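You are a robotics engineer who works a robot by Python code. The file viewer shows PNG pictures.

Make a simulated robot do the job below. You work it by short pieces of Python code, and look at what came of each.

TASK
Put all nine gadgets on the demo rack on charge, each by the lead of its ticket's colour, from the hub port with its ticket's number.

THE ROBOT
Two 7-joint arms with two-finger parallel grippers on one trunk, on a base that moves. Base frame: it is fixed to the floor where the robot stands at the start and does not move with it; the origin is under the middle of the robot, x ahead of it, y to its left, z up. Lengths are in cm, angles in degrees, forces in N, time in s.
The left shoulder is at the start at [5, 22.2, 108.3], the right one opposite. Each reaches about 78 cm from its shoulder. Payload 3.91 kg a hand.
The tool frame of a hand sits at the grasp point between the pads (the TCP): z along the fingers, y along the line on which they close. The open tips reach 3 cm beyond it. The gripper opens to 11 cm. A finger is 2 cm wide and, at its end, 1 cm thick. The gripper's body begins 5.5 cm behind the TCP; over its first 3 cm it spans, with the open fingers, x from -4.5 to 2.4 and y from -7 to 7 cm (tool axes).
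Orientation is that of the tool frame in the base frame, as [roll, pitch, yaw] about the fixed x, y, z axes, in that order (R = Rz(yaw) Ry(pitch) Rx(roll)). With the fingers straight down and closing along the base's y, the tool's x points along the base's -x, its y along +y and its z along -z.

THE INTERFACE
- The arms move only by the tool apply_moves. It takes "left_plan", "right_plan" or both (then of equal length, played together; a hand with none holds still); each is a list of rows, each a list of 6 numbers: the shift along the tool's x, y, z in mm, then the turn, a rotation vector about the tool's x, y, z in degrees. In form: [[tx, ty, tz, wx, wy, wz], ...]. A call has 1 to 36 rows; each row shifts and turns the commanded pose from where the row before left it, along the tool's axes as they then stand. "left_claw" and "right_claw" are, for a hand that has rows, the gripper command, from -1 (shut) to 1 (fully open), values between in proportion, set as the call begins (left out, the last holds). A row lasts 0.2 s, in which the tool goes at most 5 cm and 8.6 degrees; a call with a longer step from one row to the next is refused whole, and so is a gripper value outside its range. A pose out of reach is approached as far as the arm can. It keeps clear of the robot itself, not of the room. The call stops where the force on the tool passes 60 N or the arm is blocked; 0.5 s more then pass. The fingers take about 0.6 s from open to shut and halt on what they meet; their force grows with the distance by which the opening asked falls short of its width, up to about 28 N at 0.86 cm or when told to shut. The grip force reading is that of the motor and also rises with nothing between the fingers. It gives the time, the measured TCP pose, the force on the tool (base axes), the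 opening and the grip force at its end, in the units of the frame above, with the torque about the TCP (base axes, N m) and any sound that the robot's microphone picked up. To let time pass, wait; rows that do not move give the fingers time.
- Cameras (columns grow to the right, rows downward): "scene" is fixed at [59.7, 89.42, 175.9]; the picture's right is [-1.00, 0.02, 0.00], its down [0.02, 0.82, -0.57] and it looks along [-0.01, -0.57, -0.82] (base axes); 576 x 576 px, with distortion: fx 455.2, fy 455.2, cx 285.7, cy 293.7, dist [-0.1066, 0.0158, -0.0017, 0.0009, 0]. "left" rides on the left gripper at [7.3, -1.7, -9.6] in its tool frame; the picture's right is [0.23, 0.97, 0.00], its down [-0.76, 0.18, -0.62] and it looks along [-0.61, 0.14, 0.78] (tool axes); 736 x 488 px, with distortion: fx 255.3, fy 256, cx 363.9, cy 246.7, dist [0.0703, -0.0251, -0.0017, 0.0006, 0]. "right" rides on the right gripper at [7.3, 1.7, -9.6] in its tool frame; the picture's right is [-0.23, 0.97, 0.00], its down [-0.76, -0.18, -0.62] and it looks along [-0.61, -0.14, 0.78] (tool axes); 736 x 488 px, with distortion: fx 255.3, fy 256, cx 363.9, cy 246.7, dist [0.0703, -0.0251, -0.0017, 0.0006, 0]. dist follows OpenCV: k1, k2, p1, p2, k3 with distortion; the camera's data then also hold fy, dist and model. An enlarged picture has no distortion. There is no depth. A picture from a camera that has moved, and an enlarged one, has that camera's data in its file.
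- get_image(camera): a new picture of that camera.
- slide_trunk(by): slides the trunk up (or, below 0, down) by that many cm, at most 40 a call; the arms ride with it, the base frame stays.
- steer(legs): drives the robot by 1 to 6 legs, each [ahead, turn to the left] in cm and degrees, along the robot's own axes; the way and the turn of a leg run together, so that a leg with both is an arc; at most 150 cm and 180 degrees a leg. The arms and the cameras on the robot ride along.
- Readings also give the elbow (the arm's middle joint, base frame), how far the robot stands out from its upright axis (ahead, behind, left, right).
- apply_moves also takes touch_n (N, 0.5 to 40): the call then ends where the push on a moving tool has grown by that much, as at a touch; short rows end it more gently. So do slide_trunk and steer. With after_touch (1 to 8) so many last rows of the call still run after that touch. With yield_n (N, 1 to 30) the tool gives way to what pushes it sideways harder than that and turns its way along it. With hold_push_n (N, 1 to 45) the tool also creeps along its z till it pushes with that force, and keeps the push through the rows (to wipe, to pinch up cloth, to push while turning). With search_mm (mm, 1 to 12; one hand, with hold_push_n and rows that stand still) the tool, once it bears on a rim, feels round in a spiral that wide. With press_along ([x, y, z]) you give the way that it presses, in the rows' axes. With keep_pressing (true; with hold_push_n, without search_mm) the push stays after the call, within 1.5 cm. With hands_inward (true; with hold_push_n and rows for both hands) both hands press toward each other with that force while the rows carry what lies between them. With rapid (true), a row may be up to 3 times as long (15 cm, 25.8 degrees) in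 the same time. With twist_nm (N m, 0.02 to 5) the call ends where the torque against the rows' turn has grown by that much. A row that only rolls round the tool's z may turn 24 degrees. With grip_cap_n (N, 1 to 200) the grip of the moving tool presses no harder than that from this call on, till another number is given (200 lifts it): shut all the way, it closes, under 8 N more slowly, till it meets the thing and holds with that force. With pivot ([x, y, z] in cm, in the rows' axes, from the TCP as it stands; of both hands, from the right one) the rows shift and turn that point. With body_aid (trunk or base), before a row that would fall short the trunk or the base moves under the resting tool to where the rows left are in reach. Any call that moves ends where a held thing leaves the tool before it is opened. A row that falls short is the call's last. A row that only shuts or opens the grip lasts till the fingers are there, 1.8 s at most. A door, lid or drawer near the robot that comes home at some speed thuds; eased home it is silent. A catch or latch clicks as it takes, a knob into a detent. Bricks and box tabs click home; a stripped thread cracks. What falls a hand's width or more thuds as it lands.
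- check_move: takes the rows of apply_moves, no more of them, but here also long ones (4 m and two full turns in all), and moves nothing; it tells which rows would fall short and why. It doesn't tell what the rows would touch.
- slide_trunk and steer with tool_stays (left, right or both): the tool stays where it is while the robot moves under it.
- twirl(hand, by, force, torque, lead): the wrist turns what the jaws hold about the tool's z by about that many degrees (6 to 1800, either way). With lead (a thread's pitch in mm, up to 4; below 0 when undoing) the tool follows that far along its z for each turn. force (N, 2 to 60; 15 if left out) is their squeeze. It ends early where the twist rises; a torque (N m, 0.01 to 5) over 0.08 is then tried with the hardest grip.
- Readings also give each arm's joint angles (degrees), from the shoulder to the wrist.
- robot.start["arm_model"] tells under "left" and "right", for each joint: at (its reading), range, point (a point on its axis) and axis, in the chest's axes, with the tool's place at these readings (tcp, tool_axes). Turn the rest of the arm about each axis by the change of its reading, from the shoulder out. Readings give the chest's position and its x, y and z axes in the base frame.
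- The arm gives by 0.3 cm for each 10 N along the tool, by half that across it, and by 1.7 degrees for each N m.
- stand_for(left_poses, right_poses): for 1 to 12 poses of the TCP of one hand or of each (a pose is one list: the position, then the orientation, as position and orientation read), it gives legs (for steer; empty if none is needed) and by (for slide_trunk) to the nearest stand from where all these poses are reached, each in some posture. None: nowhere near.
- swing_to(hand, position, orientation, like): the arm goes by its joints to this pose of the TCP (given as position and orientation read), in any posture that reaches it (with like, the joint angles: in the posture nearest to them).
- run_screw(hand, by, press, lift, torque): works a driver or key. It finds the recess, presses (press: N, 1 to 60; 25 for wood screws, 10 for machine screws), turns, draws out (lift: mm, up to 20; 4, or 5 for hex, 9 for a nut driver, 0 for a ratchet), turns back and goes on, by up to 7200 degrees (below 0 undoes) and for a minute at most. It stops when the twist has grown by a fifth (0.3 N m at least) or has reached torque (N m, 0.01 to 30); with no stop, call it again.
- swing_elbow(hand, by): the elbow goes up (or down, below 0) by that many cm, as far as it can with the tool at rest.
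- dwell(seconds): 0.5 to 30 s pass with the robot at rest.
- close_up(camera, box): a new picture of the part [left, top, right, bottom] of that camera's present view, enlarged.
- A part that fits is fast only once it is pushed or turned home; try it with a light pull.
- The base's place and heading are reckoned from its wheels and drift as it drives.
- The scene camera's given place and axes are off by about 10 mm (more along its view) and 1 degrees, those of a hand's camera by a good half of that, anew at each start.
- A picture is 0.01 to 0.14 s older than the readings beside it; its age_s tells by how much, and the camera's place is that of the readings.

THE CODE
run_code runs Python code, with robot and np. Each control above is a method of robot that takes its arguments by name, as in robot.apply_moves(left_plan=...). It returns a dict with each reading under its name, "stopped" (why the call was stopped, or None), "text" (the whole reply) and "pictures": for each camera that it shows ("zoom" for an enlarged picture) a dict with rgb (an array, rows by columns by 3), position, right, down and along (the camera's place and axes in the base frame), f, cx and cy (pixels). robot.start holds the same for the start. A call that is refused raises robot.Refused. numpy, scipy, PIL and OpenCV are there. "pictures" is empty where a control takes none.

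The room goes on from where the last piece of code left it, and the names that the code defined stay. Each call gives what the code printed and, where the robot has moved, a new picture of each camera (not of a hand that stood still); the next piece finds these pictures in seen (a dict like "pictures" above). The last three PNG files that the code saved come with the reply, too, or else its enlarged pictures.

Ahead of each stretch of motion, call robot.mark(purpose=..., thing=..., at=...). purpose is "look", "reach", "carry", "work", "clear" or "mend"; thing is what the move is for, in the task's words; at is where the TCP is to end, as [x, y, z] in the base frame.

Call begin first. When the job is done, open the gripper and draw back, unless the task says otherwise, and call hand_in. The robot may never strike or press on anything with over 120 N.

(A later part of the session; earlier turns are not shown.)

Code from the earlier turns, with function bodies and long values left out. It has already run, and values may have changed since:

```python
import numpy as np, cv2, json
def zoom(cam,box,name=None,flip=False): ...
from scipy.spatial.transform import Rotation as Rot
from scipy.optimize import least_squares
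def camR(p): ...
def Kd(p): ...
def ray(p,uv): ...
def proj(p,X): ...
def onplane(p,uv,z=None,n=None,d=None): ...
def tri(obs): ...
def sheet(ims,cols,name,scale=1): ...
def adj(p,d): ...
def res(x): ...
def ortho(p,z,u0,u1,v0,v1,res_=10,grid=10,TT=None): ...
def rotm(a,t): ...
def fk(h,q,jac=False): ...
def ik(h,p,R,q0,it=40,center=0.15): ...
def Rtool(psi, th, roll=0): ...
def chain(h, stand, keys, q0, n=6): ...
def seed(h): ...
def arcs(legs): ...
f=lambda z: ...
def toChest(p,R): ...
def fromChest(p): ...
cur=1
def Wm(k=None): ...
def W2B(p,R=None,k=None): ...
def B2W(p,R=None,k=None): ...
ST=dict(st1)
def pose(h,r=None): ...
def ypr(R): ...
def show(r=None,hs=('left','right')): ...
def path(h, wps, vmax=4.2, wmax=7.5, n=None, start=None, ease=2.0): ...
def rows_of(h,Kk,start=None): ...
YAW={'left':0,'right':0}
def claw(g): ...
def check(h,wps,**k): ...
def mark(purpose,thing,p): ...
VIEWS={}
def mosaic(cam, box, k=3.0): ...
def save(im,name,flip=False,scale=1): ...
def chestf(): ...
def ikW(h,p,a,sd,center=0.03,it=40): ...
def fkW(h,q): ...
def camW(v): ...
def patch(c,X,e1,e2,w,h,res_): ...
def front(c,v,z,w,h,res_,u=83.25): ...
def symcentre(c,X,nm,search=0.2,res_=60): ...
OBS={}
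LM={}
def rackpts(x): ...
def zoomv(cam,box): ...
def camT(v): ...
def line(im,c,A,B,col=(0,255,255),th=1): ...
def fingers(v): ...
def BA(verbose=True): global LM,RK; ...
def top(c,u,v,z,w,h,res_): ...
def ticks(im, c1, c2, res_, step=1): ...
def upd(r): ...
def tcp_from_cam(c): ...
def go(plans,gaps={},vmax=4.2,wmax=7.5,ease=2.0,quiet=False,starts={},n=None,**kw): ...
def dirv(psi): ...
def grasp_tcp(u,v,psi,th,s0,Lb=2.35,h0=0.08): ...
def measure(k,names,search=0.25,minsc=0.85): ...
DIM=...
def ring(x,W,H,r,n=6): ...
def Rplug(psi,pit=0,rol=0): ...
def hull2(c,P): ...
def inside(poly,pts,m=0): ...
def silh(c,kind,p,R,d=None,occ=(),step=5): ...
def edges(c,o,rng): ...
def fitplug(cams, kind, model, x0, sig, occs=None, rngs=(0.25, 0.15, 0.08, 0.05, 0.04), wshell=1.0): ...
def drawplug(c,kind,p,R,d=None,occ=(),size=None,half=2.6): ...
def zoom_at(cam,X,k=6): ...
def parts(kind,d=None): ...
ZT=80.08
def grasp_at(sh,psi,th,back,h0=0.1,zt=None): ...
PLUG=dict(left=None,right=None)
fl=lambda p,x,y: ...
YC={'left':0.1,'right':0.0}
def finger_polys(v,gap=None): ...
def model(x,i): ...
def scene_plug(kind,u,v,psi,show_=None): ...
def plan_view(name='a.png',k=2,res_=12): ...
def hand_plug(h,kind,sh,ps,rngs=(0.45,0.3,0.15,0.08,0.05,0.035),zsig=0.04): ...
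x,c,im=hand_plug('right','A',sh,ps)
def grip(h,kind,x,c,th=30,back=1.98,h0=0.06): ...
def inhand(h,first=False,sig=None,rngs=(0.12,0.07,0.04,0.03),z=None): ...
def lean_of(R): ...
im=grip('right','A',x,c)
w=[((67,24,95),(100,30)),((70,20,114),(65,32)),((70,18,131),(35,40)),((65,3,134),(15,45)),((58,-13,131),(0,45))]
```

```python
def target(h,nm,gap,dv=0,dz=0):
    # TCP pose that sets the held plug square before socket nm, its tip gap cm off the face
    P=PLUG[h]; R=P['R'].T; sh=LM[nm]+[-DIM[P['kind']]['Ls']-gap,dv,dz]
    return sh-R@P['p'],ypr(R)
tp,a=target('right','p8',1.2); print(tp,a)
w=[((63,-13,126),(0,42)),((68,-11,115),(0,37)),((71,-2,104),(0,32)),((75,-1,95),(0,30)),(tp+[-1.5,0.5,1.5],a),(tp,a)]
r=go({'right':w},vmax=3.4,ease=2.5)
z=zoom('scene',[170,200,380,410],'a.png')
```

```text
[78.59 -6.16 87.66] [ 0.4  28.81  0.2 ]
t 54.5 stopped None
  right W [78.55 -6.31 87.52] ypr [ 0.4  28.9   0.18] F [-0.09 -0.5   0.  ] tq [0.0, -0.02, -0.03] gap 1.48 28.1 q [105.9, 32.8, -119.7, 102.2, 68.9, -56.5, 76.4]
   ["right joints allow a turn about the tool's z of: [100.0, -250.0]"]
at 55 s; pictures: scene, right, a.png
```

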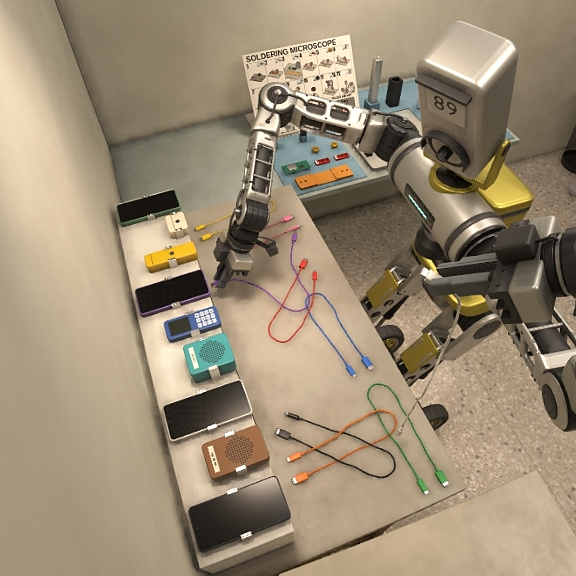

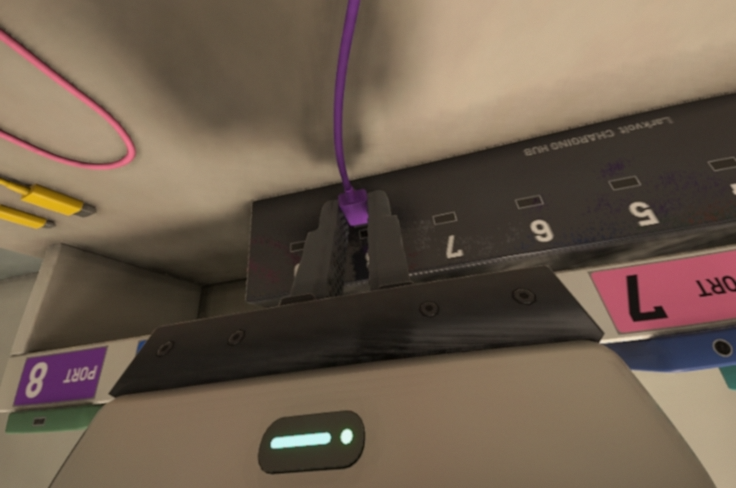

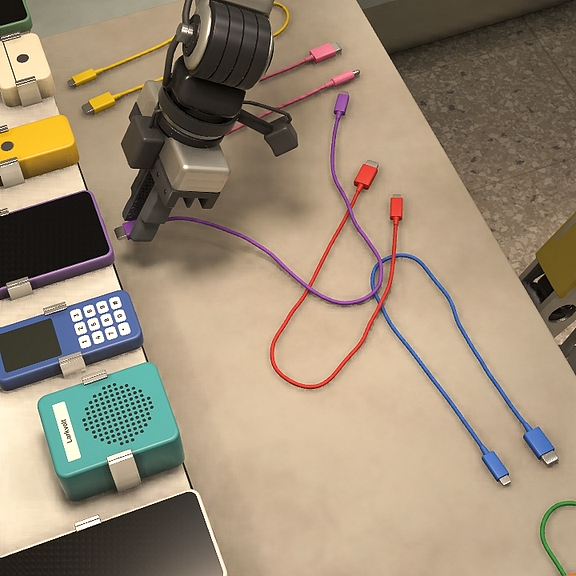

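```python
VIEWS['r3']=mosaic('right',[0,130,736,450],3)
OBS['r3']=measure('r3',['p4','p5','p6','p7','g5','g9'],0.25)
BA()
def localize(c,obs,sig=(.08,.08,.08,.12,.12,.12)):
    ns=list(obs); X=np.array([LM[n] for n in ns]); U=np.array([obs[n] for n in ns]); c0={a:b for a,b in c.items() if a not in('rgb','_f')}
    dist=np.linalg.norm(X-c['position'],axis=1)[:,None]
    f=lambda d:np.r_[((proj(adj(c0,d),X)-U)/c['f']*dist/(0.004+0.0001*dist)).ravel(),d/np.array(sig)]
    s_=least_squares(f,np.zeros(6),loss='soft_l1',f_scale=2); 
    with np.printoptions(precision=3): print('localize',s_.x,'cost %.1f'%s_.cost)
    return s_.x
d=localize(camW(VIEWS['r3']),OBS['r3'])
im=inhand('right',rngs=(0.06,0.04,0.03),sig=[.03,.03,.03,.3,1,.3])
def report(h,nm,d,z=None):
    P=PLUG[h]; z=z or P['ref']; c=adj(camW(z),d); tp,tR=tcp_from_cam(c); Ls=DIM[P['kind']]['Ls']
    R=tR@P['R']; tip=tp+tR@P['p']+R[:,0]*Ls; e=Rot.from_matrix(R).as_euler('xyz',degrees=True)
    with np.printoptions(precision=3): print('tip - socket',tip-LM[nm],'roll,pitch,yaw',e*[1,-1,1])
    im=c['rgb'].copy(); W_,H_={'A':(1.45,.68),'C':(1.05,.48),'B':(.75,.75)}[P['kind']]
    q=[LM[nm]+[0,a*W_/2,b*H_/2] for a,b in[(1,1),(-1,1),(-1,-1),(1,-1)]]
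    for i in range(4): line(im,c,q[i],q[(i+1)%4])
    return (tp,tR),im[::-1,::-1]
st,im2=report('right','p8',d); sheet([im,im2],2,'a.png')
```

```text
r3 p4 0.86 [-0.05  0.06] | r3 p5 0.99 [-0.03  0.04] | r3 p6 0.99 [-0.02  0.03] | r3 p7 0.99 [-0.01  0.02] | r3 g5 0.99 [-0.03  0.03] | r3 g9 0.99 [-0.09 -0.02] | 
cost 19.9 L [-0.508 -0.06   0.269 -0.221  0.359 -0.159] +- [0.072 0.121 0.078 0.082 0.093 0.085]
R [ 0.358  0.187 -0.821 -0.069  0.144  0.023] +- [0.085 0.116 0.085 0.094 0.086 0.079]
stands {1: array([ 0.155, -0.149, 21.813])}
sp,z [ 5.208 84.966] [0.005 0.13 ]
[[ 83.245  83.248  83.251  83.245  83.251  83.249  83.253  83.256  83.259]
 [ 48.768  38.956  29.139  19.322   9.509  -0.305 -10.119 -19.937 -29.762]
 [ 94.189  94.779  94.     95.586  94.287  94.188  94.785  94.779  94.174]]
r1 rms mm 0.03 raw 0.62 [ 0.017 -0.04   0.005 -0.015 -0.058 -0.077]
r2 rms mm 0.03 raw 1.34 [-0.01   0.042 -0.01  -0.021  0.029  0.192]
l1 rms mm 0.04 raw 0.51 [-0.031  0.017  0.005 -0.005 -0.008 -0.017]
l2 rms mm 0.02 raw 0.84 [ 0.036 -0.001 -0.035  0.011  0.042  0.046]
l3 rms mm 0.01 raw 0.45 [-0.008 -0.017  0.032 -0.014 -0.019 -0.035]
r3 rms mm 0.03 raw 0.35 [-0.003 -0.    -0.001  0.033  0.032 -0.056]
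localize [-0.004  0.    -0.001  0.034  0.033 -0.056] cost 1.7
in hand: change [-0.005  0.011 -0.005  0.127  0.353 -0.082] p [-0.953  0.017  3.583] level lean [ 0.276 28.461  0.286]
tip - socket [-1.126 -0.16  -0.128] roll,pitch,yaw [-0.067  0.395  0.086]
at 55 s; pictures: a.png
```

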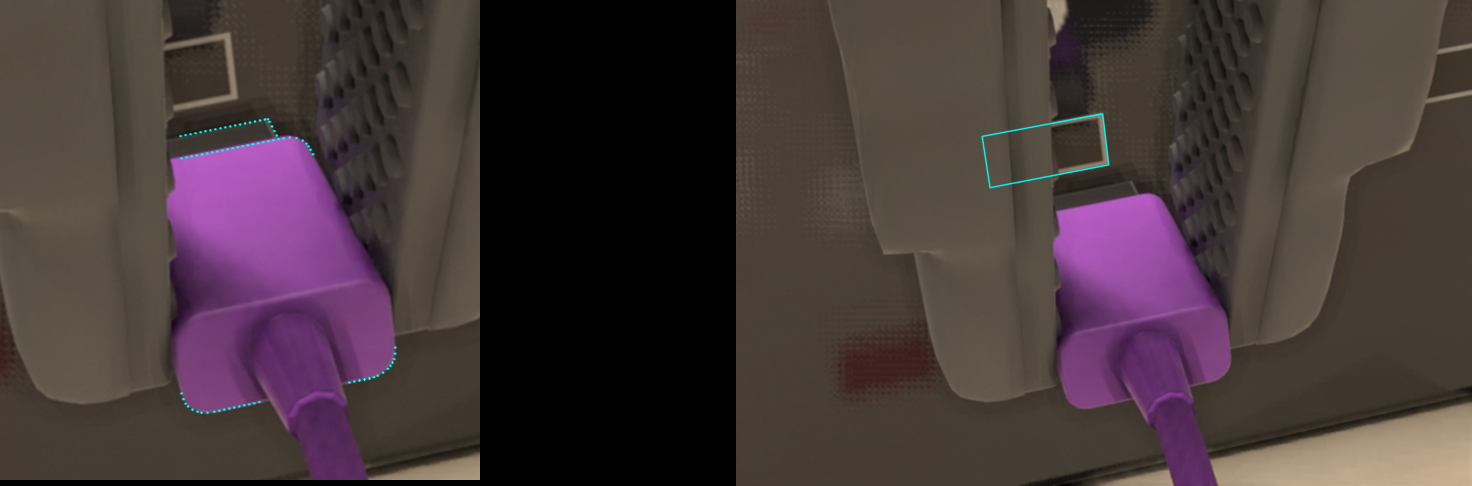

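```python
def push(h,nm,st,over=0.05,touch=14,step=0.16,g0=0.35,dv=0,dz=0,lean=None):
    P=PLUG[h]; Ls=DIM[P['kind']]['Ls']; tp,a=target(h,nm,g0,dv,dz)
    if lean is not None:
        a=np.array([a[0],lean,a[2]]); R=Rtool(*a); tp=LM[nm]+[-g0,dv,dz]-R@(P['p']+P['R'][:,0]*Ls)
    a0=ypr(st[1]); K=[np.r_[st[0]+(tp-st[0])*[f,g,g],a0+(a-a0)*g] for f,g in((.35,.5),(.75,1),(1,1))]
    D=g0+Ls+over; n=int(np.ceil(D/step)); K+=[np.r_[tp+[D*(i+1)/n,0,0],a] for i in range(n)]
    r=upd(robot.apply_moves(**{h+'_plan':rows_of(h,np.array(K),st)},touch_n=touch)); YAW[h]=a[0]; show(r,(h,)); return r
def relook(h,nm,names,box=None,k=3,fit=True):
    v=VIEWS['tmp']=views_for(h,names); o=measure('tmp',names); d=localize(camW(v),o)
    im=inhand(h,rngs=(0.08,0.04,0.03),sig=[.08,.03,.05,.5,2,.5]) if fit else None
    st,im2=report(h,nm,d); sheet([im,im2],2,'a.png'); return st
def views_for(h,names,k=3):
    g=robot.get_image(camera=h)['pictures'][h]; c=camW(dict(g,cam=h,stand=cur)); uv=proj(c,np.array([LM[n] for n in names]))
    lo=np.maximum(uv.min(0)-30,0); hi=np.minimum(uv.max(0)+30,[736,488]); return mosaic(h,[*lo,*hi],k)
mark('work','purple lead into port 8',target('right','p8',-0.89)[0])
r=push('right','p8',st,lean=28.9)
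st=relook('right','p8',['p5','p6','p7'])
```

```text
t 57.7 stopped None
  right W [80.23 -6.07 87.8 ] ypr [ 0.14 28.2  -0.09] F [-12.63  -3.56   1.8 ] tq [-0.19, 0.23, -0.11] gap 1.48 27.7 q [104.8, 30.8, -118.5, 96.8, 72.2, -56.4, 72.3]
   ["right joints allow a turn about the tool's z of: [110.0, -250.0]"]
tmp p5 0.99 [-0.   0.1] | tmp p6 0.99 [-0.01  0.1 ] | tmp p7 0.99 [-0.01  0.1 ] | 
localize [ 0.011 -0.084  0.03   0.038 -0.057  0.013] cost 1.1
in hand: change [ 0.031  0.003  0.004  0.22   0.839 -0.055] p [-0.982  0.02   3.594] level lean [ 0.052 27.623  0.342]
tip - socket [0.49  0.027 0.062] roll,pitch,yaw [-0.362  0.373  0.02 ]
at 58 s; pictures: scene, right, a.png
```

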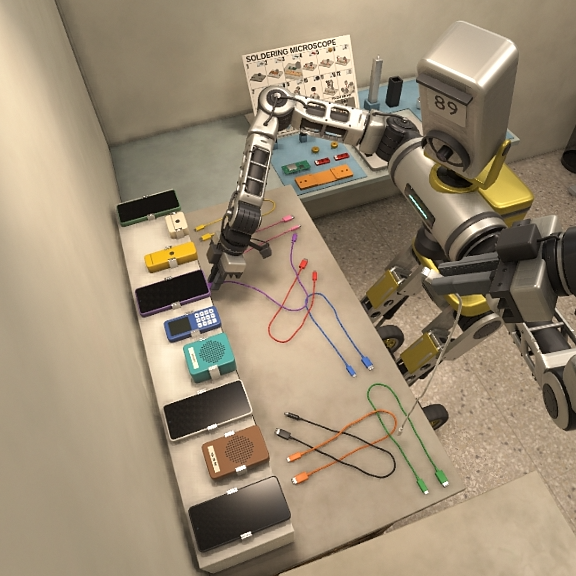

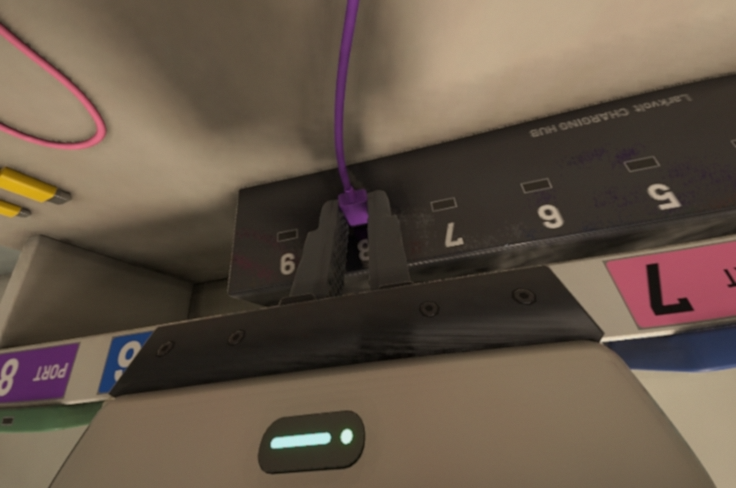

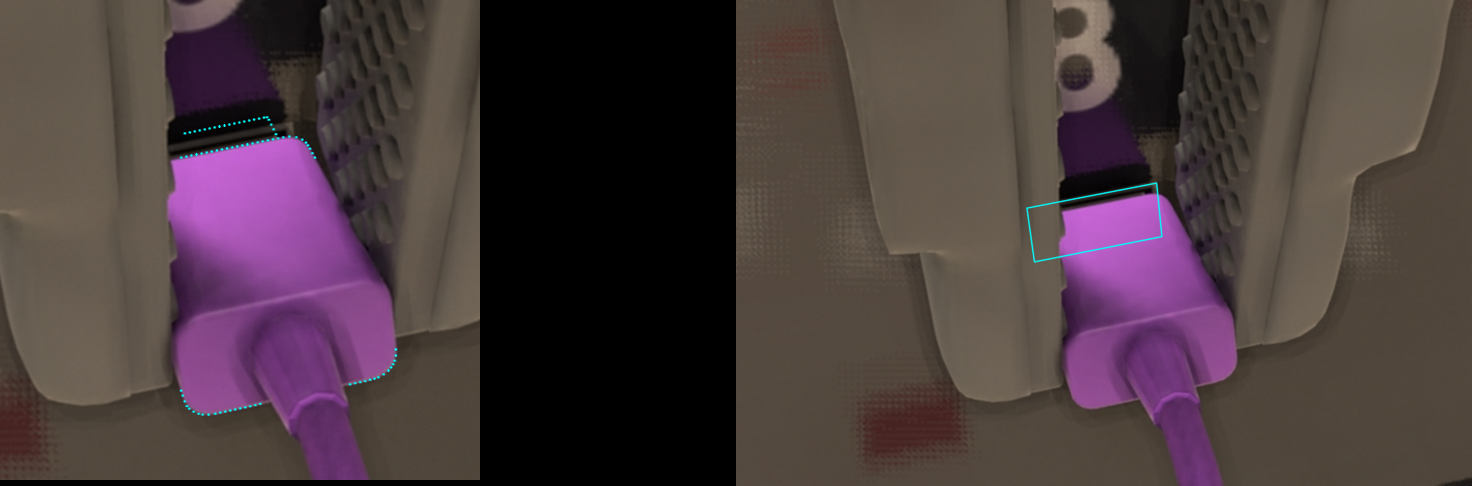

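```python
def shift(h,dW,n=1,**kw):
    R=pose(h)[1]; row=[float(a) for a in R.T@np.array(dW,float)*10/n]+[0,0,0]
    r=upd(robot.apply_moves(**{h+'_plan':[row]*n},**kw)); show(r,(h,)); return r
r=shift('right',[0.45,-0.05,0.04],4,touch_n=12)
st=relook('right','p8',['p5','p6','p7'])
```

```text
t 59.0 stopped None
  right W [80.72 -6.11 87.79] ypr [ 0.23 28.    0.09] F [-13.35  -1.33   2.  ] tq [-0.1, 0.28, -0.01] gap 1.48 27.7 q [104.5, 30.6, -118.3, 95.6, 72.8, -56.0, 71.0]
   ["right joints allow a turn about the tool's z of: [110.0, -240.0]", 'heard: snap']
tmp p5 0.00 [0. 0.] | tmp p6 0.99 [-0.22  0.12] | tmp p7 0.99 [-0.15  0.12] | 
localize [ 0.054 -0.08  -0.151  0.061  0.084 -0.021] cost 2.6
in hand: change [ 0.008 -0.    -0.009  0.054 -0.048  0.007] p [-0.985  0.019  3.606] level lean [-0.002 27.67   0.335]
tip - socket [0.984 0.031 0.031] roll,pitch,yaw [-0.152  0.336  0.447]
at 59 s; pictures: scene, right, a.png
```

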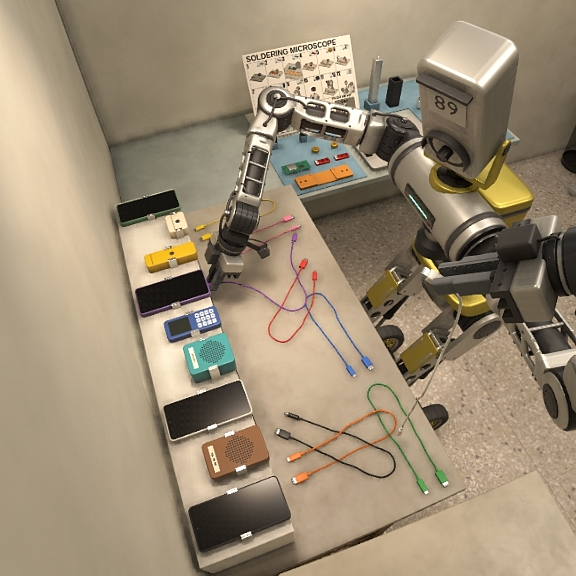

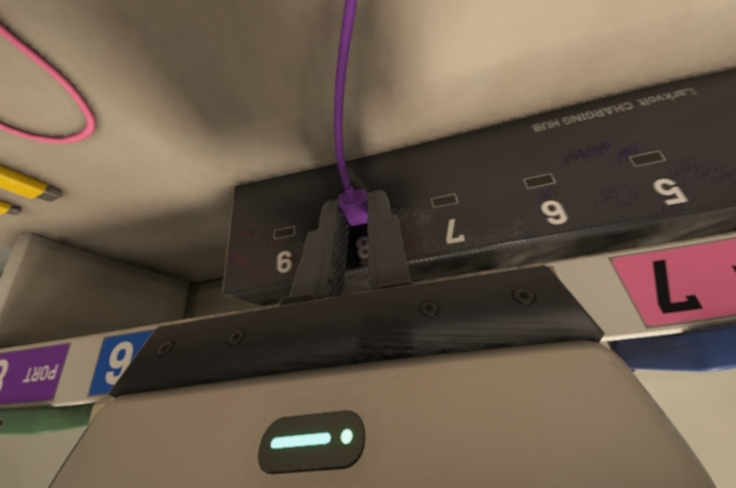

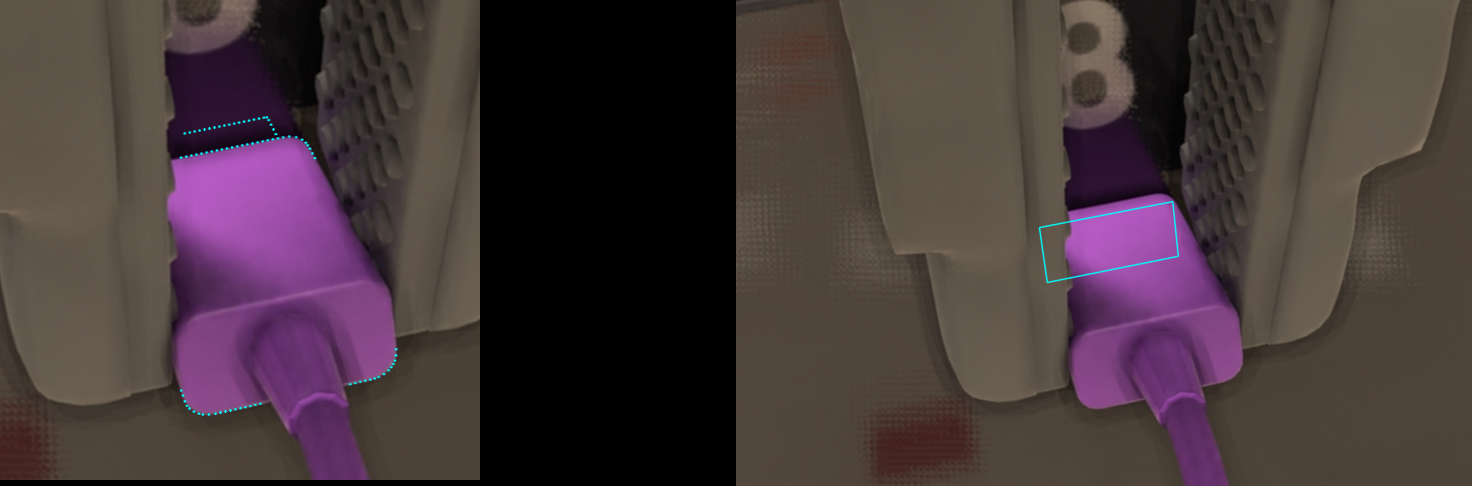

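```python
r=shift('right',[-0.58,0.02,0.0],2)
v=plan_view(); z=zoom('scene',[265,255,345,335],'b.png')
```

```text
t 59.6 stopped None
  right W [80.7  -6.12 87.77] ypr [ 0.43 28.5   0.09] F [-2.71 -0.32 -1.7 ] tq [-0.05, 0.05, -0.04] gap 1.48 28.2 q [104.5, 30.9, -118.3, 96.4, 71.7, -56.0, 71.9]
   ["right joints allow a turn about the tool's z of: [110.0, -250.0]"]
at 60 s; pictures: scene, a.png, b.png
```

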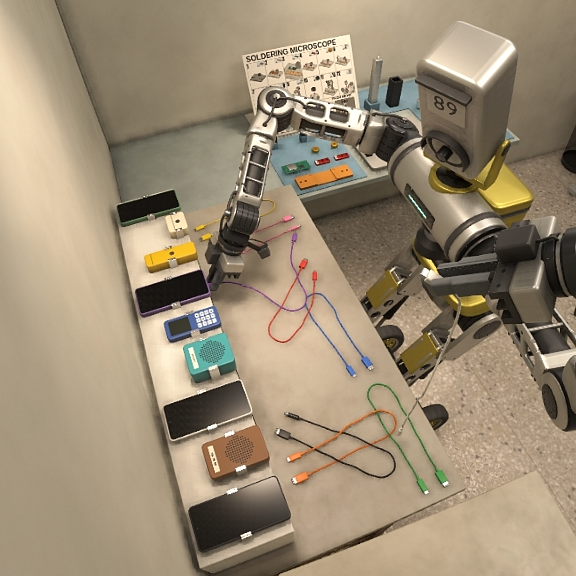

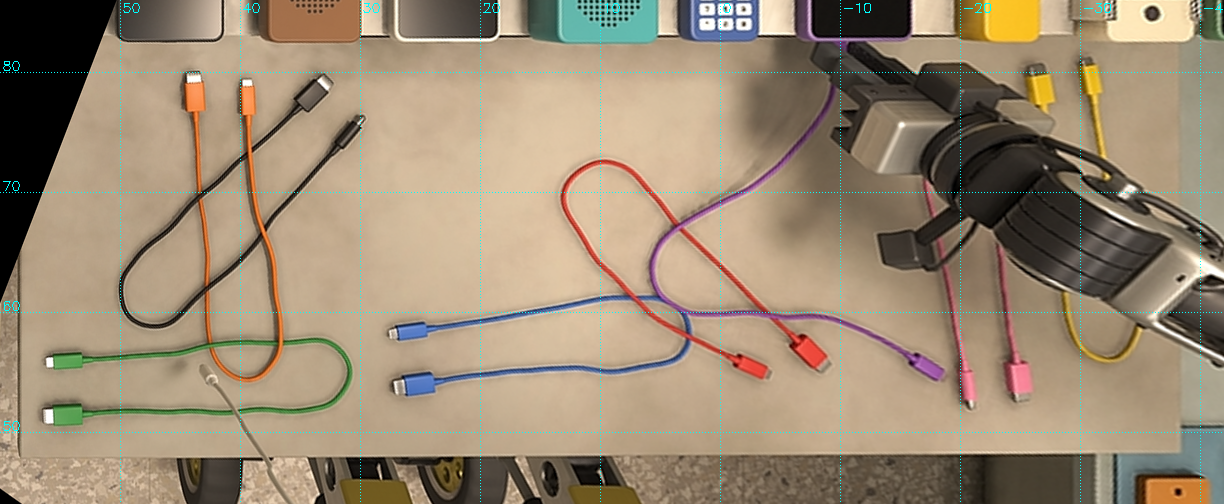

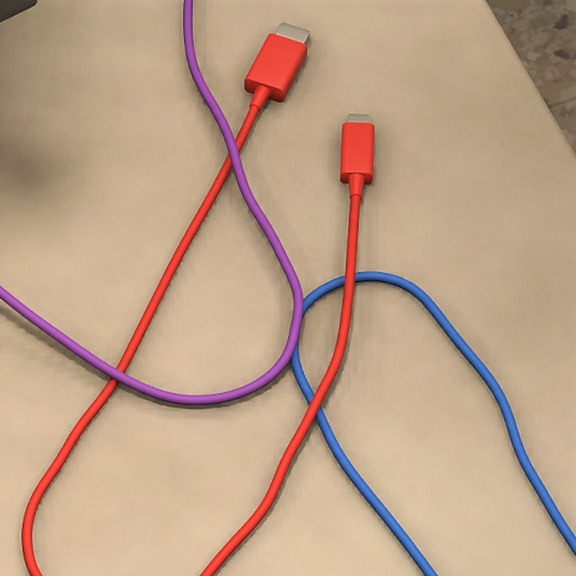

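```python
sh,ps,im=scene_plug('A',56.6,-7.4,-136); print(sh,ps); save(im,'b.png')
p0=pose('right')[0]
g=grasp_at(sh,ps,30,1.98)
wr=[(p0+[-1.2,0,2.5],(0,29)),((72,-5,95),(-30,30)),((61,-4,93),(-110,30)),(g+[0,0,3.5],(ps,30))]
check('right',wr+[(g,(ps,30))])
tp,a=target('right','p3',1.2)
check('right',wr+[(g,(ps,30)),((58,-1,95),(-120,30)),((66,12,102),(-60,30)),((76,19,92),(-5,30)),(tp,a)])
```

```text
[55.92 -8.1  80.48] -133.93747030283808
right 22 rows: right hand would fall short: row 18, 19, 20, 21, 22 (row 18: joint 3, 7 at its end (1 is at the shoulder); short by 0.4 cm and 2.0 degrees; another posture of the arm reaches the last pose; with body_aid the robot looks for a place from which the rows are in reach)
right 42 rows: right hand would fall short: row 10, 11, 12 (row 10: joint 3, 7 at its end (1 is at the shoulder); short by 2.2 cm and 9.0 degrees; another posture of the arm reaches the last pose; with body_aid the robot looks for a place from which the rows are in reach)
at 60 s; pictures: scene, b.png
```

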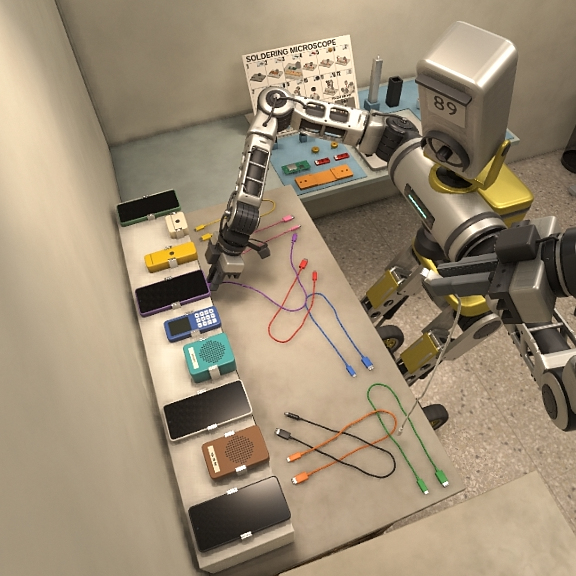

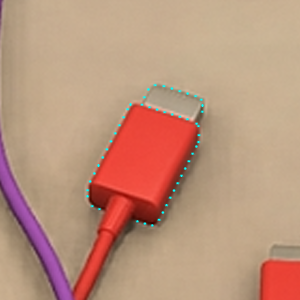

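```python
ps2=ps+360
wr=[(p0+[-1.2,0,2.5],(0,29)),((72,-6,95),(45,28)),((62,-6,95),(165,28)),(g+[0,0,3.5],(ps2,30))]
check('right',wr+[(g,(ps2,30))])
check('right',wr+[(g,(ps2,30)),((58,-1,95),(205,30)),((66,12,102),(100,30)),((76,19,92),(10,30)),(tp,a)])
```

```text
right 35 rows: every row is in reach
right 65 rows: every row is in reach
at 60 s; pictures: scene
```

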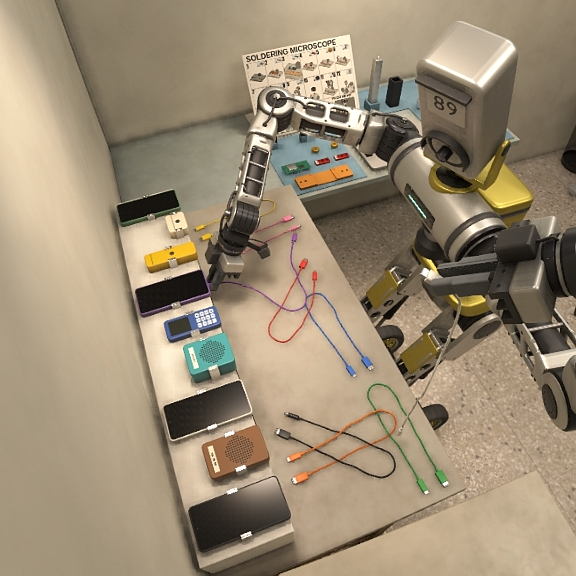

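```python
def release(h,thing,gap=3.0):
    mark('clear',thing,pose(h)[0]+[-1.2,0,2.5])
    r=upd(robot.apply_moves(**{h+'_plan':[[0]*6],h+'_claw':claw(gap)})); print('opened',r[h+'_finger_gap'],r['t'],r[h+'_ft_force']); PLUG[h]=None
    assert r[h+'_finger_gap']>gap-0.6
release('right','purple lead')
mark('reach','red lead hub plug',g)
r=go({'right':wr},wmax=8.2)
x,c,im=hand_plug('right','A',sh,ps2); save(im,'a.png')
z=zoom('scene',[190,255,270,335],'b.png')
```

```text
opened 2.97 60.4 [-0.1, 0.3, 0.1]
t 67.1 stopped None
  right W [57.6  -6.27 86.55] ypr [-133.71   29.9     0.35] F [ 0.02 -0.22 -0.2 ] tq [0.0, 0.0, -0.03] gap 2.97 0.0 q [93.9, 27.6, -105.9, 109.8, 104.6, -100.9, -146.7]
   ["right joints allow a turn about the tool's z of: [340.0, -20.0]"]
plug [ 55.876  -8.266  80.441 225.597   0.559  -0.19 ]
at 67 s; pictures: scene, right, a.png, b.png
```

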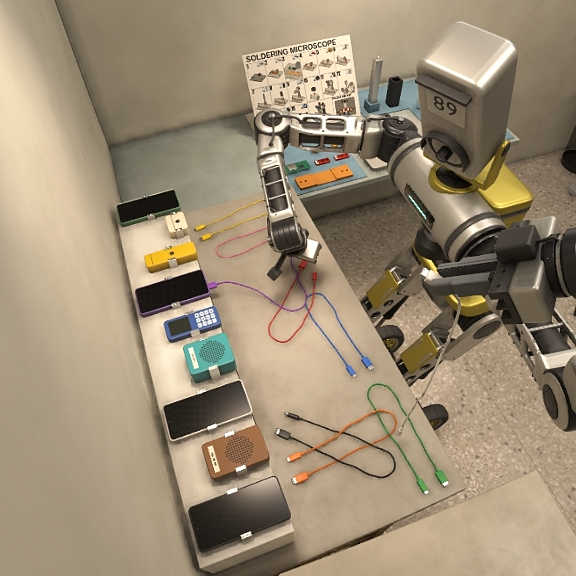

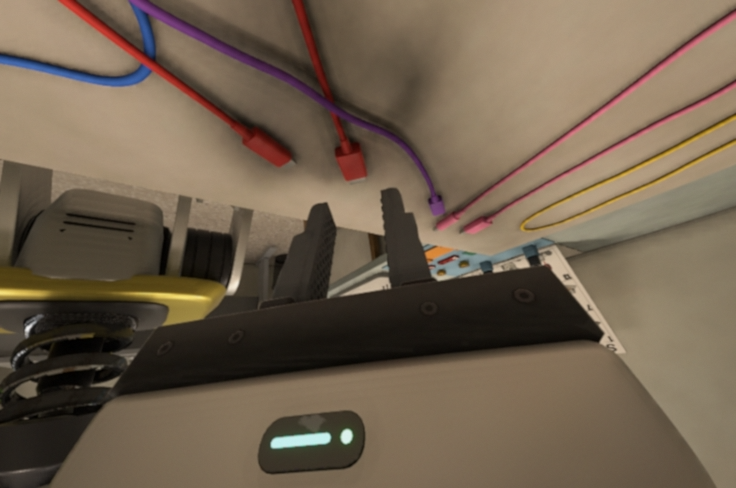

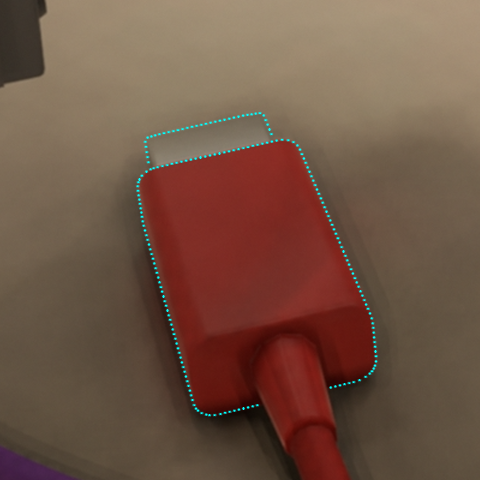

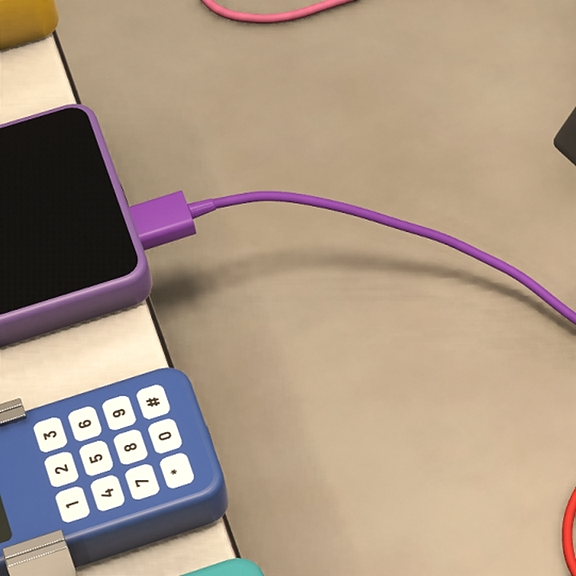

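```python
def footprint(h,x,th=30,back=1.98,gap=None,name=None):
    z=zoom_at(h,x[:3]-dirv(x[3])*1.5,3); c=camW(z); d=dirv(x[3]); n=np.array([-d[1],d[0],0]); res_=45; g=(gap or ST[h+'_finger_gap'])/2
    ctr=np.array([x[0],x[1],ZT+0.25])-d*1.5; im=patch(c,ctr,-n,-d,9,9,res_).copy()
    for s_ in (-1,1):
        a=[(202-s_*y*res_,202-(1.5-back+t)*res_) for y,t in((g,-0.2),(g+1.05,-0.2),(g+1.05,2*np.cos(np.radians(th))),(g,2*np.cos(np.radians(th))))]
        cv2.polylines(im,[np.int32(a)],True,(0,255,255),1)
    return im
save(footprint('right',x),'a.png')
```

```text
at 67 s; pictures: a.png
```

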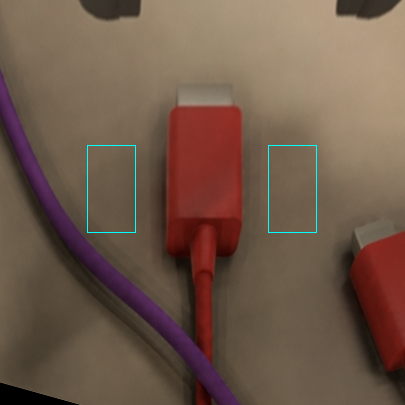

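```python
def grip(h,kind,x,c,th=30,back=1.98,h0=0.1,gap=None):
    d=DIM[kind]; zt=x[2]-d['Hb']/2; psi=x[3]+360*np.round((YAW[h]-x[3])/360)
    g=grasp_at(x[:3],psi,th,back,h0,zt)-Rtool(psi,th)[:,1]*YC[h]
    r=go({h:[(g,(psi,th))]},{h:gap} if gap else {},starts={h:tcp_from_cam(c)},vmax=1.6,ease=1.3,quiet=True)
    F=np.array(r[h+'_ft_force']); print('force at table',F,r['stopped'])
    if np.linalg.norm(F)>6 or r['stopped']: print('NOT SHUT'); return None
    r=upd(robot.apply_moves(**{h+'_plan':[[0]*6]*2,h+'_claw':-1})); show(r,(h,))
    Rg=Rtool(psi,th); pe=Rg.T@(x[:3]-g); Re=Rg.T@Rplug(psi,x[4],0)
    PLUG[h]=dict(kind=kind,p=pe,R=Re,th=th)
    return inhand(h,first=True,sig=[.06,.06,.06,0.3,1,0.3])
im=grip('right','A',x,c,gap=2.55); save(im,'a.png')
```

```text
force at table [ 0.5  0.4 -0.3] None
t 69.1 stopped None
  right W [57.47 -6.33 83.39] ypr [-134.31   30.1    -0.  ] F [ 0.2   0.24 -0.5 ] tq [0.01, 0.03, 0.0] gap 1.49 27.9 q [90.2, 27.0, -107.7, 108.0, 101.1, -98.5, -147.1]
   ["right joints allow a turn about the tool's z of: [330.0, -20.0]"]
in hand: change [-0.03   0.032  0.057  0.091  1.949 -0.018] p [-0.867  0.062  3.616] level lean [-0.09  27.492  0.015]
at 69 s; pictures: scene, right, a.png
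```

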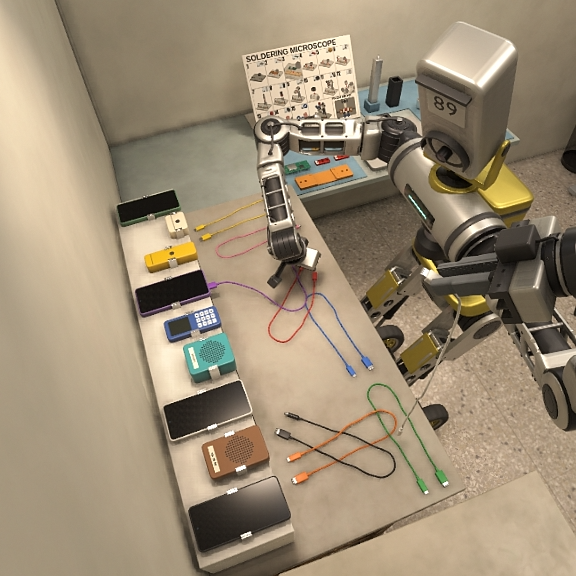

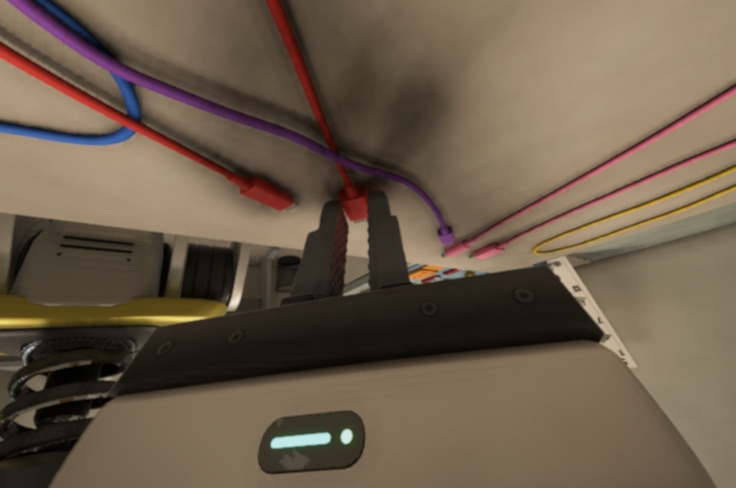

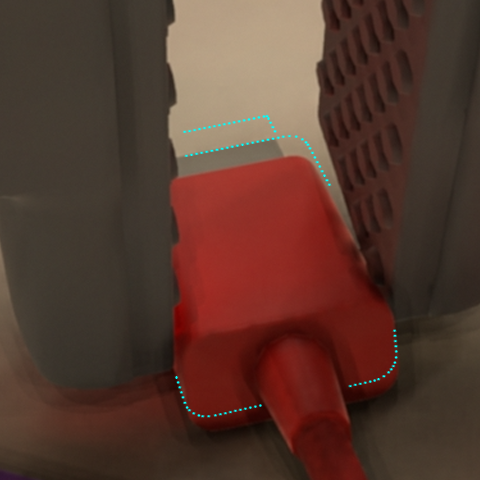

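```python
def score(c,kind,p,R,occ):
    o=silh(c,kind,p,R,None,occ,step=4); off,g=edges(c,o,2); return np.mean(np.minimum(g,40)*np.exp(-0.5*(off/1.5)**2))
def inhand(h,first=False,sig=None,rngs=(0.07,0.04,0.03),z=None,multi=None):
    P=PLUG[h]
    if z is None:
        tp,tR=pose(h); z=zoom_at(h,tp+tR@(P['p']+P['R']@[-0.5,0,0.3]))
    c=camT(z); occ=finger_polys(z); sig=np.array(sig or [.08,.06,.06,0.5,2,0.6])
    m=lambda x,i:(P['p']+P['R']@(x[:3]),P['R']@Rplug(*x[3:6]),None)
    starts=[np.array([0,0,dz,0,0,0.]) for dz in ((0,-.1,.1,-.2,.2,-.3) if (first if multi is None else multi) else (0,))]
    out=[]
    for x0 in starts:
        x=fitplug([c],P['kind'],m,x0,sig,occs=[occ],rngs=rngs); out.append((score(c,P['kind'],*m(x,0)[:2],occ),x))
    sc_,x=max(out,key=lambda o:o[0]); p,R,_=m(x,0)
    with np.printoptions(precision=3): print('in hand: score %.1f'%sc_,'change',x,'p',p,'level lean',lean_of(R))
    P.update(p=p,R=R,ref=z)
    return drawplug(c,P['kind'],p,R,occ=occ,size=480,half=2.0)
psi=x[3]; g=grasp_at(x[:3],psi,30,1.98,0.1,x[2]-0.4)-Rtool(psi,30)[:,1]*YC['right']; Rg=Rtool(psi,30)
print(g,tcp_from_cam(camW(PLUG['right']['ref']))[0])
PLUG['right'].update(p=Rg.T@(x[:3]-g),R=Rg.T@Rplug(psi,0,0))
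im=inhand('right',first=True,z=PLUG['right']['ref'],sig=[.06,.06,.1,0.3,1,0.3]); save(im,'a.png')
```

```text
[57.67 -6.4  83.2 ] [57.66 -6.32 83.49]
in hand: score 28.0 change [ 0.014 -0.001 -0.171 -0.194  0.609 -0.029] p [-0.792  0.029  3.835] level lean [ 0.194 29.391  0.031]
at 69 s; pictures: a.png
```

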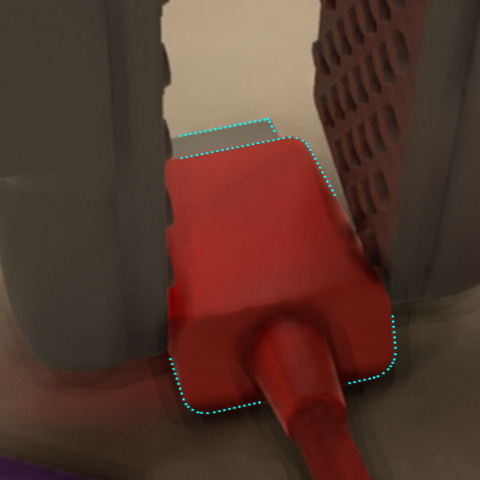

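```python
tp,a=target('right','p3',1.1)
w=[((57.5,-2,92),(218,30)),((61,9,103),(165,30)),((69,17,101),(75,30)),(tp+[-2.5,0,4],(12,30)),(tp,a)]
check('right',w)
mark('carry','red lead hub plug',tp)
r=go({'right':w},wmax=8.2)
z=zoom('scene',[190,210,400,420],'b.png')
```

```text
right 34 rows: every row is in reach
t 75.8 stopped None
  right W [78.69 19.73 87.94] ypr [ 0.23 29.6   0.26] F [-0.09  0.04  0.9 ] tq [0.0, 0.01, -0.01] gap 1.49 27.5 q [110.2, -19.0, -128.5, 66.2, 96.5, -52.8, 84.3]
   ["right joints allow a turn about the tool's z of: [90.0, -250.0]"]
at 76 s; pictures: scene, right, b.png
```

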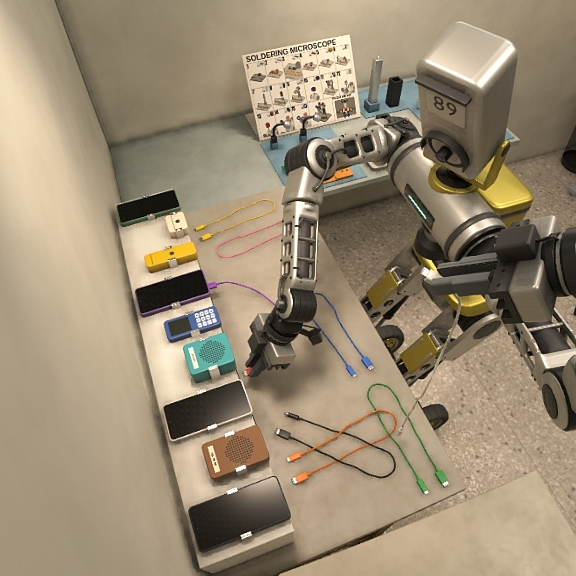

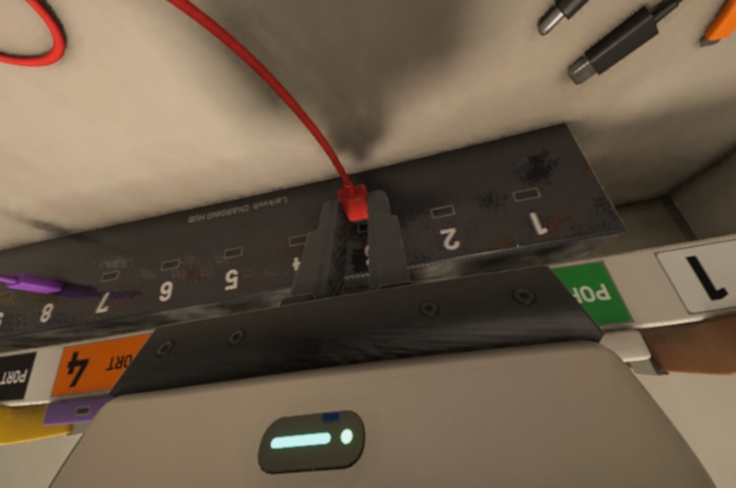

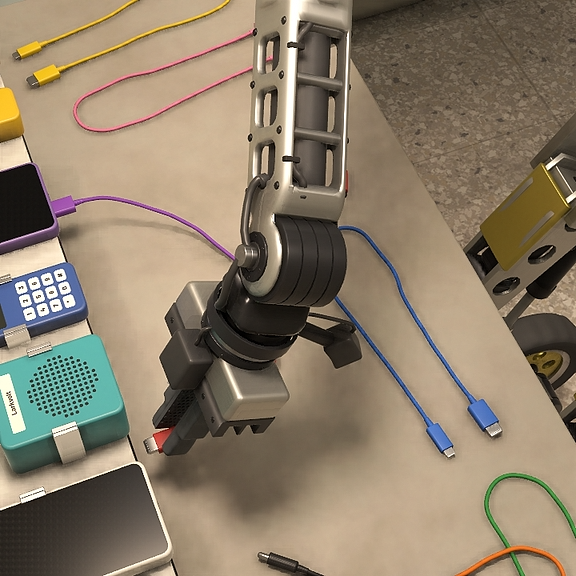

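```python
def relook(h,nm,names,fit=True,keep=None,sig=[.04,.03,.05,.3,1.5,.3],multi=False):
    k=keep or 'tmp'; v=VIEWS[k]=views_for(h,names); o=measure(k,names,0.3)
    if keep: OBS[k]=o
    d=localize(camW(v),o); LOC[h]=d
    im=inhand(h,rngs=(0.08,0.04,0.03),sig=sig,multi=multi)
    st,im2=report(h,nm,d); sheet([im,im2[:480,100:636]],2,'a.png'); return st
LOC={}
st=relook('right','p3',['p1','p2','p5','p6','p7','g6'],keep='r4')
```

```text
r4 p1 0.99 [-0.07  0.05] | r4 p2 0.99 [-0.04  0.05] | r4 p5 0.99 [0.03 0.05] | r4 p6 0.99 [0.06 0.05] | r4 p7 0.99 [0.07 0.05] | r4 g6 0.98 [0.06 0.  ] | 
localize [ 0.017 -0.034 -0.066  0.036 -0.012 -0.017] cost 1.5
in hand: score 31.7 change [ 0.001  0.013 -0.02   0.431  0.439 -0.114] p [-0.783  0.042  3.853] level lean [-0.238 28.952  0.144]
tip - socket [-1.058 -0.089 -0.008] roll,pitch,yaw [0.213 0.673 0.515]
at 76 s; pictures: a.png
```

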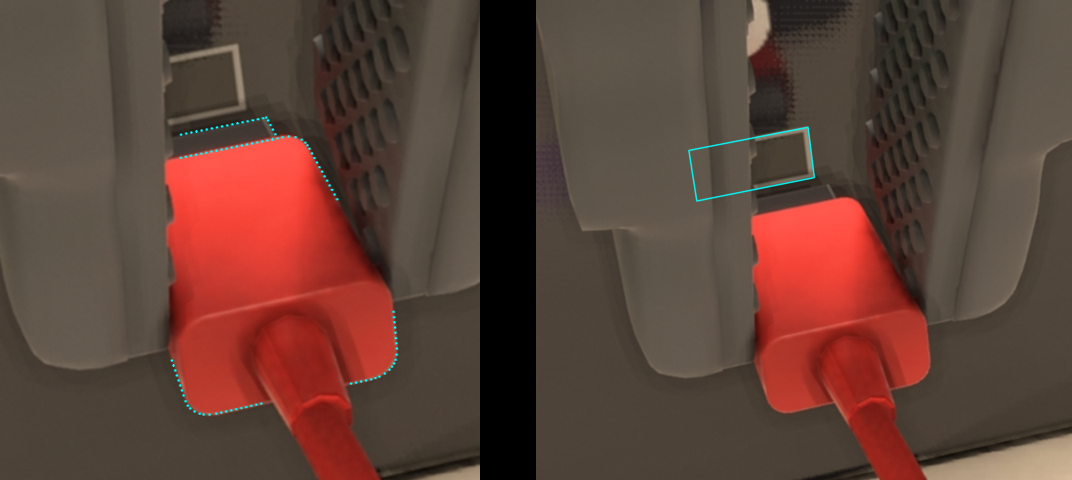

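```python
def push(h,nm,st,thing,over=0.6,touch=24,step=0.18,g0=0.3,dv=0,dz=0,lean=None,back=0.7,dry=False):
    P=PLUG[h]; Ls=DIM[P['kind']]['Ls']; tp,a=target(h,nm,g0,dv,dz)
    if lean is not None:
        a=np.array([a[0],lean,a[2]]); R=Rtool(*a); tp=LM[nm]+[-g0,dv,dz]-R@(P['p']+P['R'][:,0]*Ls)
    a0=ypr(st[1]); K=[np.r_[st[0]+(tp-st[0])*[f,g,g],a0+(a-a0)*g] for f,g in((.35,.6),(.75,1),(1,1))]
    D=g0+Ls+over; n=int(np.ceil(D/step)); K+=[np.r_[tp+[D*(i+1)/n,0,0],a] for i in range(n)]; K+=[K[-1]]
    K+=[np.r_[tp+[D-back*f,0,0],a] for f in(.5,1)]
    rows=rows_of(h,np.array(K),st)
    if dry: print(robot.check_move(**{h+'_plan':rows})['text']); return
    mark('work',thing,tp+[g0+Ls,0,0])
    r=upd(robot.apply_moves(**{h+'_plan':rows},touch_n=touch,after_touch=2)); YAW[h]=a[0]; show(r,(h,)); return r
def depth(h,nm,names):
    v=VIEWS['tmp']=views_for(h,names); o=measure('tmp',names,0.35); d=localize(camW(v),o,sig=(.15,.15,.15,.12,.12,.12))
    P=PLUG[h]; keep=dict(P); im=inhand(h,rngs=(0.08,0.04,0.03),sig=[.08,.03,.05,.5,2,.5]); st,im2=report(h,nm,d); sheet([im,im2[:480,100:636]],2,'a.png'); return st
push('right','p3',st,'red lead into port 3',lean=29.4,dry=True)
r=push('right','p3',st,'red lead into port 3',lean=29.4)
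st=depth('right','p3',['p1','p2','p5'])
```

```text
every row is in reach
t 79.2 stopped None
  right W [80.58 19.86 88.07] ypr [-0.26 28.8  -0.09] F [-2.51 -0.07  0.3 ] tq [-0.02, 0.1, 0.03] gap 1.49 27.8 q [98.8, -15.9, -115.2, 57.7, 83.4, -63.0, 77.8]
   ["right joints allow a turn about the tool's z of: [90.0, -250.0]", 'heard: snap']
tmp p1 0.99 [-0.13  0.04] | tmp p2 0.99 [-0.09  0.04] | tmp p5 0.99 [0.01 0.04] | 
localize [ 0.043 -0.03  -0.1    0.01   0.028 -0.005] cost 0.3
in hand: score 30.3 change [ 0.024 -0.024  0.081 -0.468  3.405  0.007] p [-0.843  0.019  3.794] level lean [ 0.221 25.547  0.15 ]
tip - socket [0.927 0.035 0.076] roll,pitch,yaw [-0.084  3.131 -0.395]
at 79 s; pictures: scene, right, a.png
```

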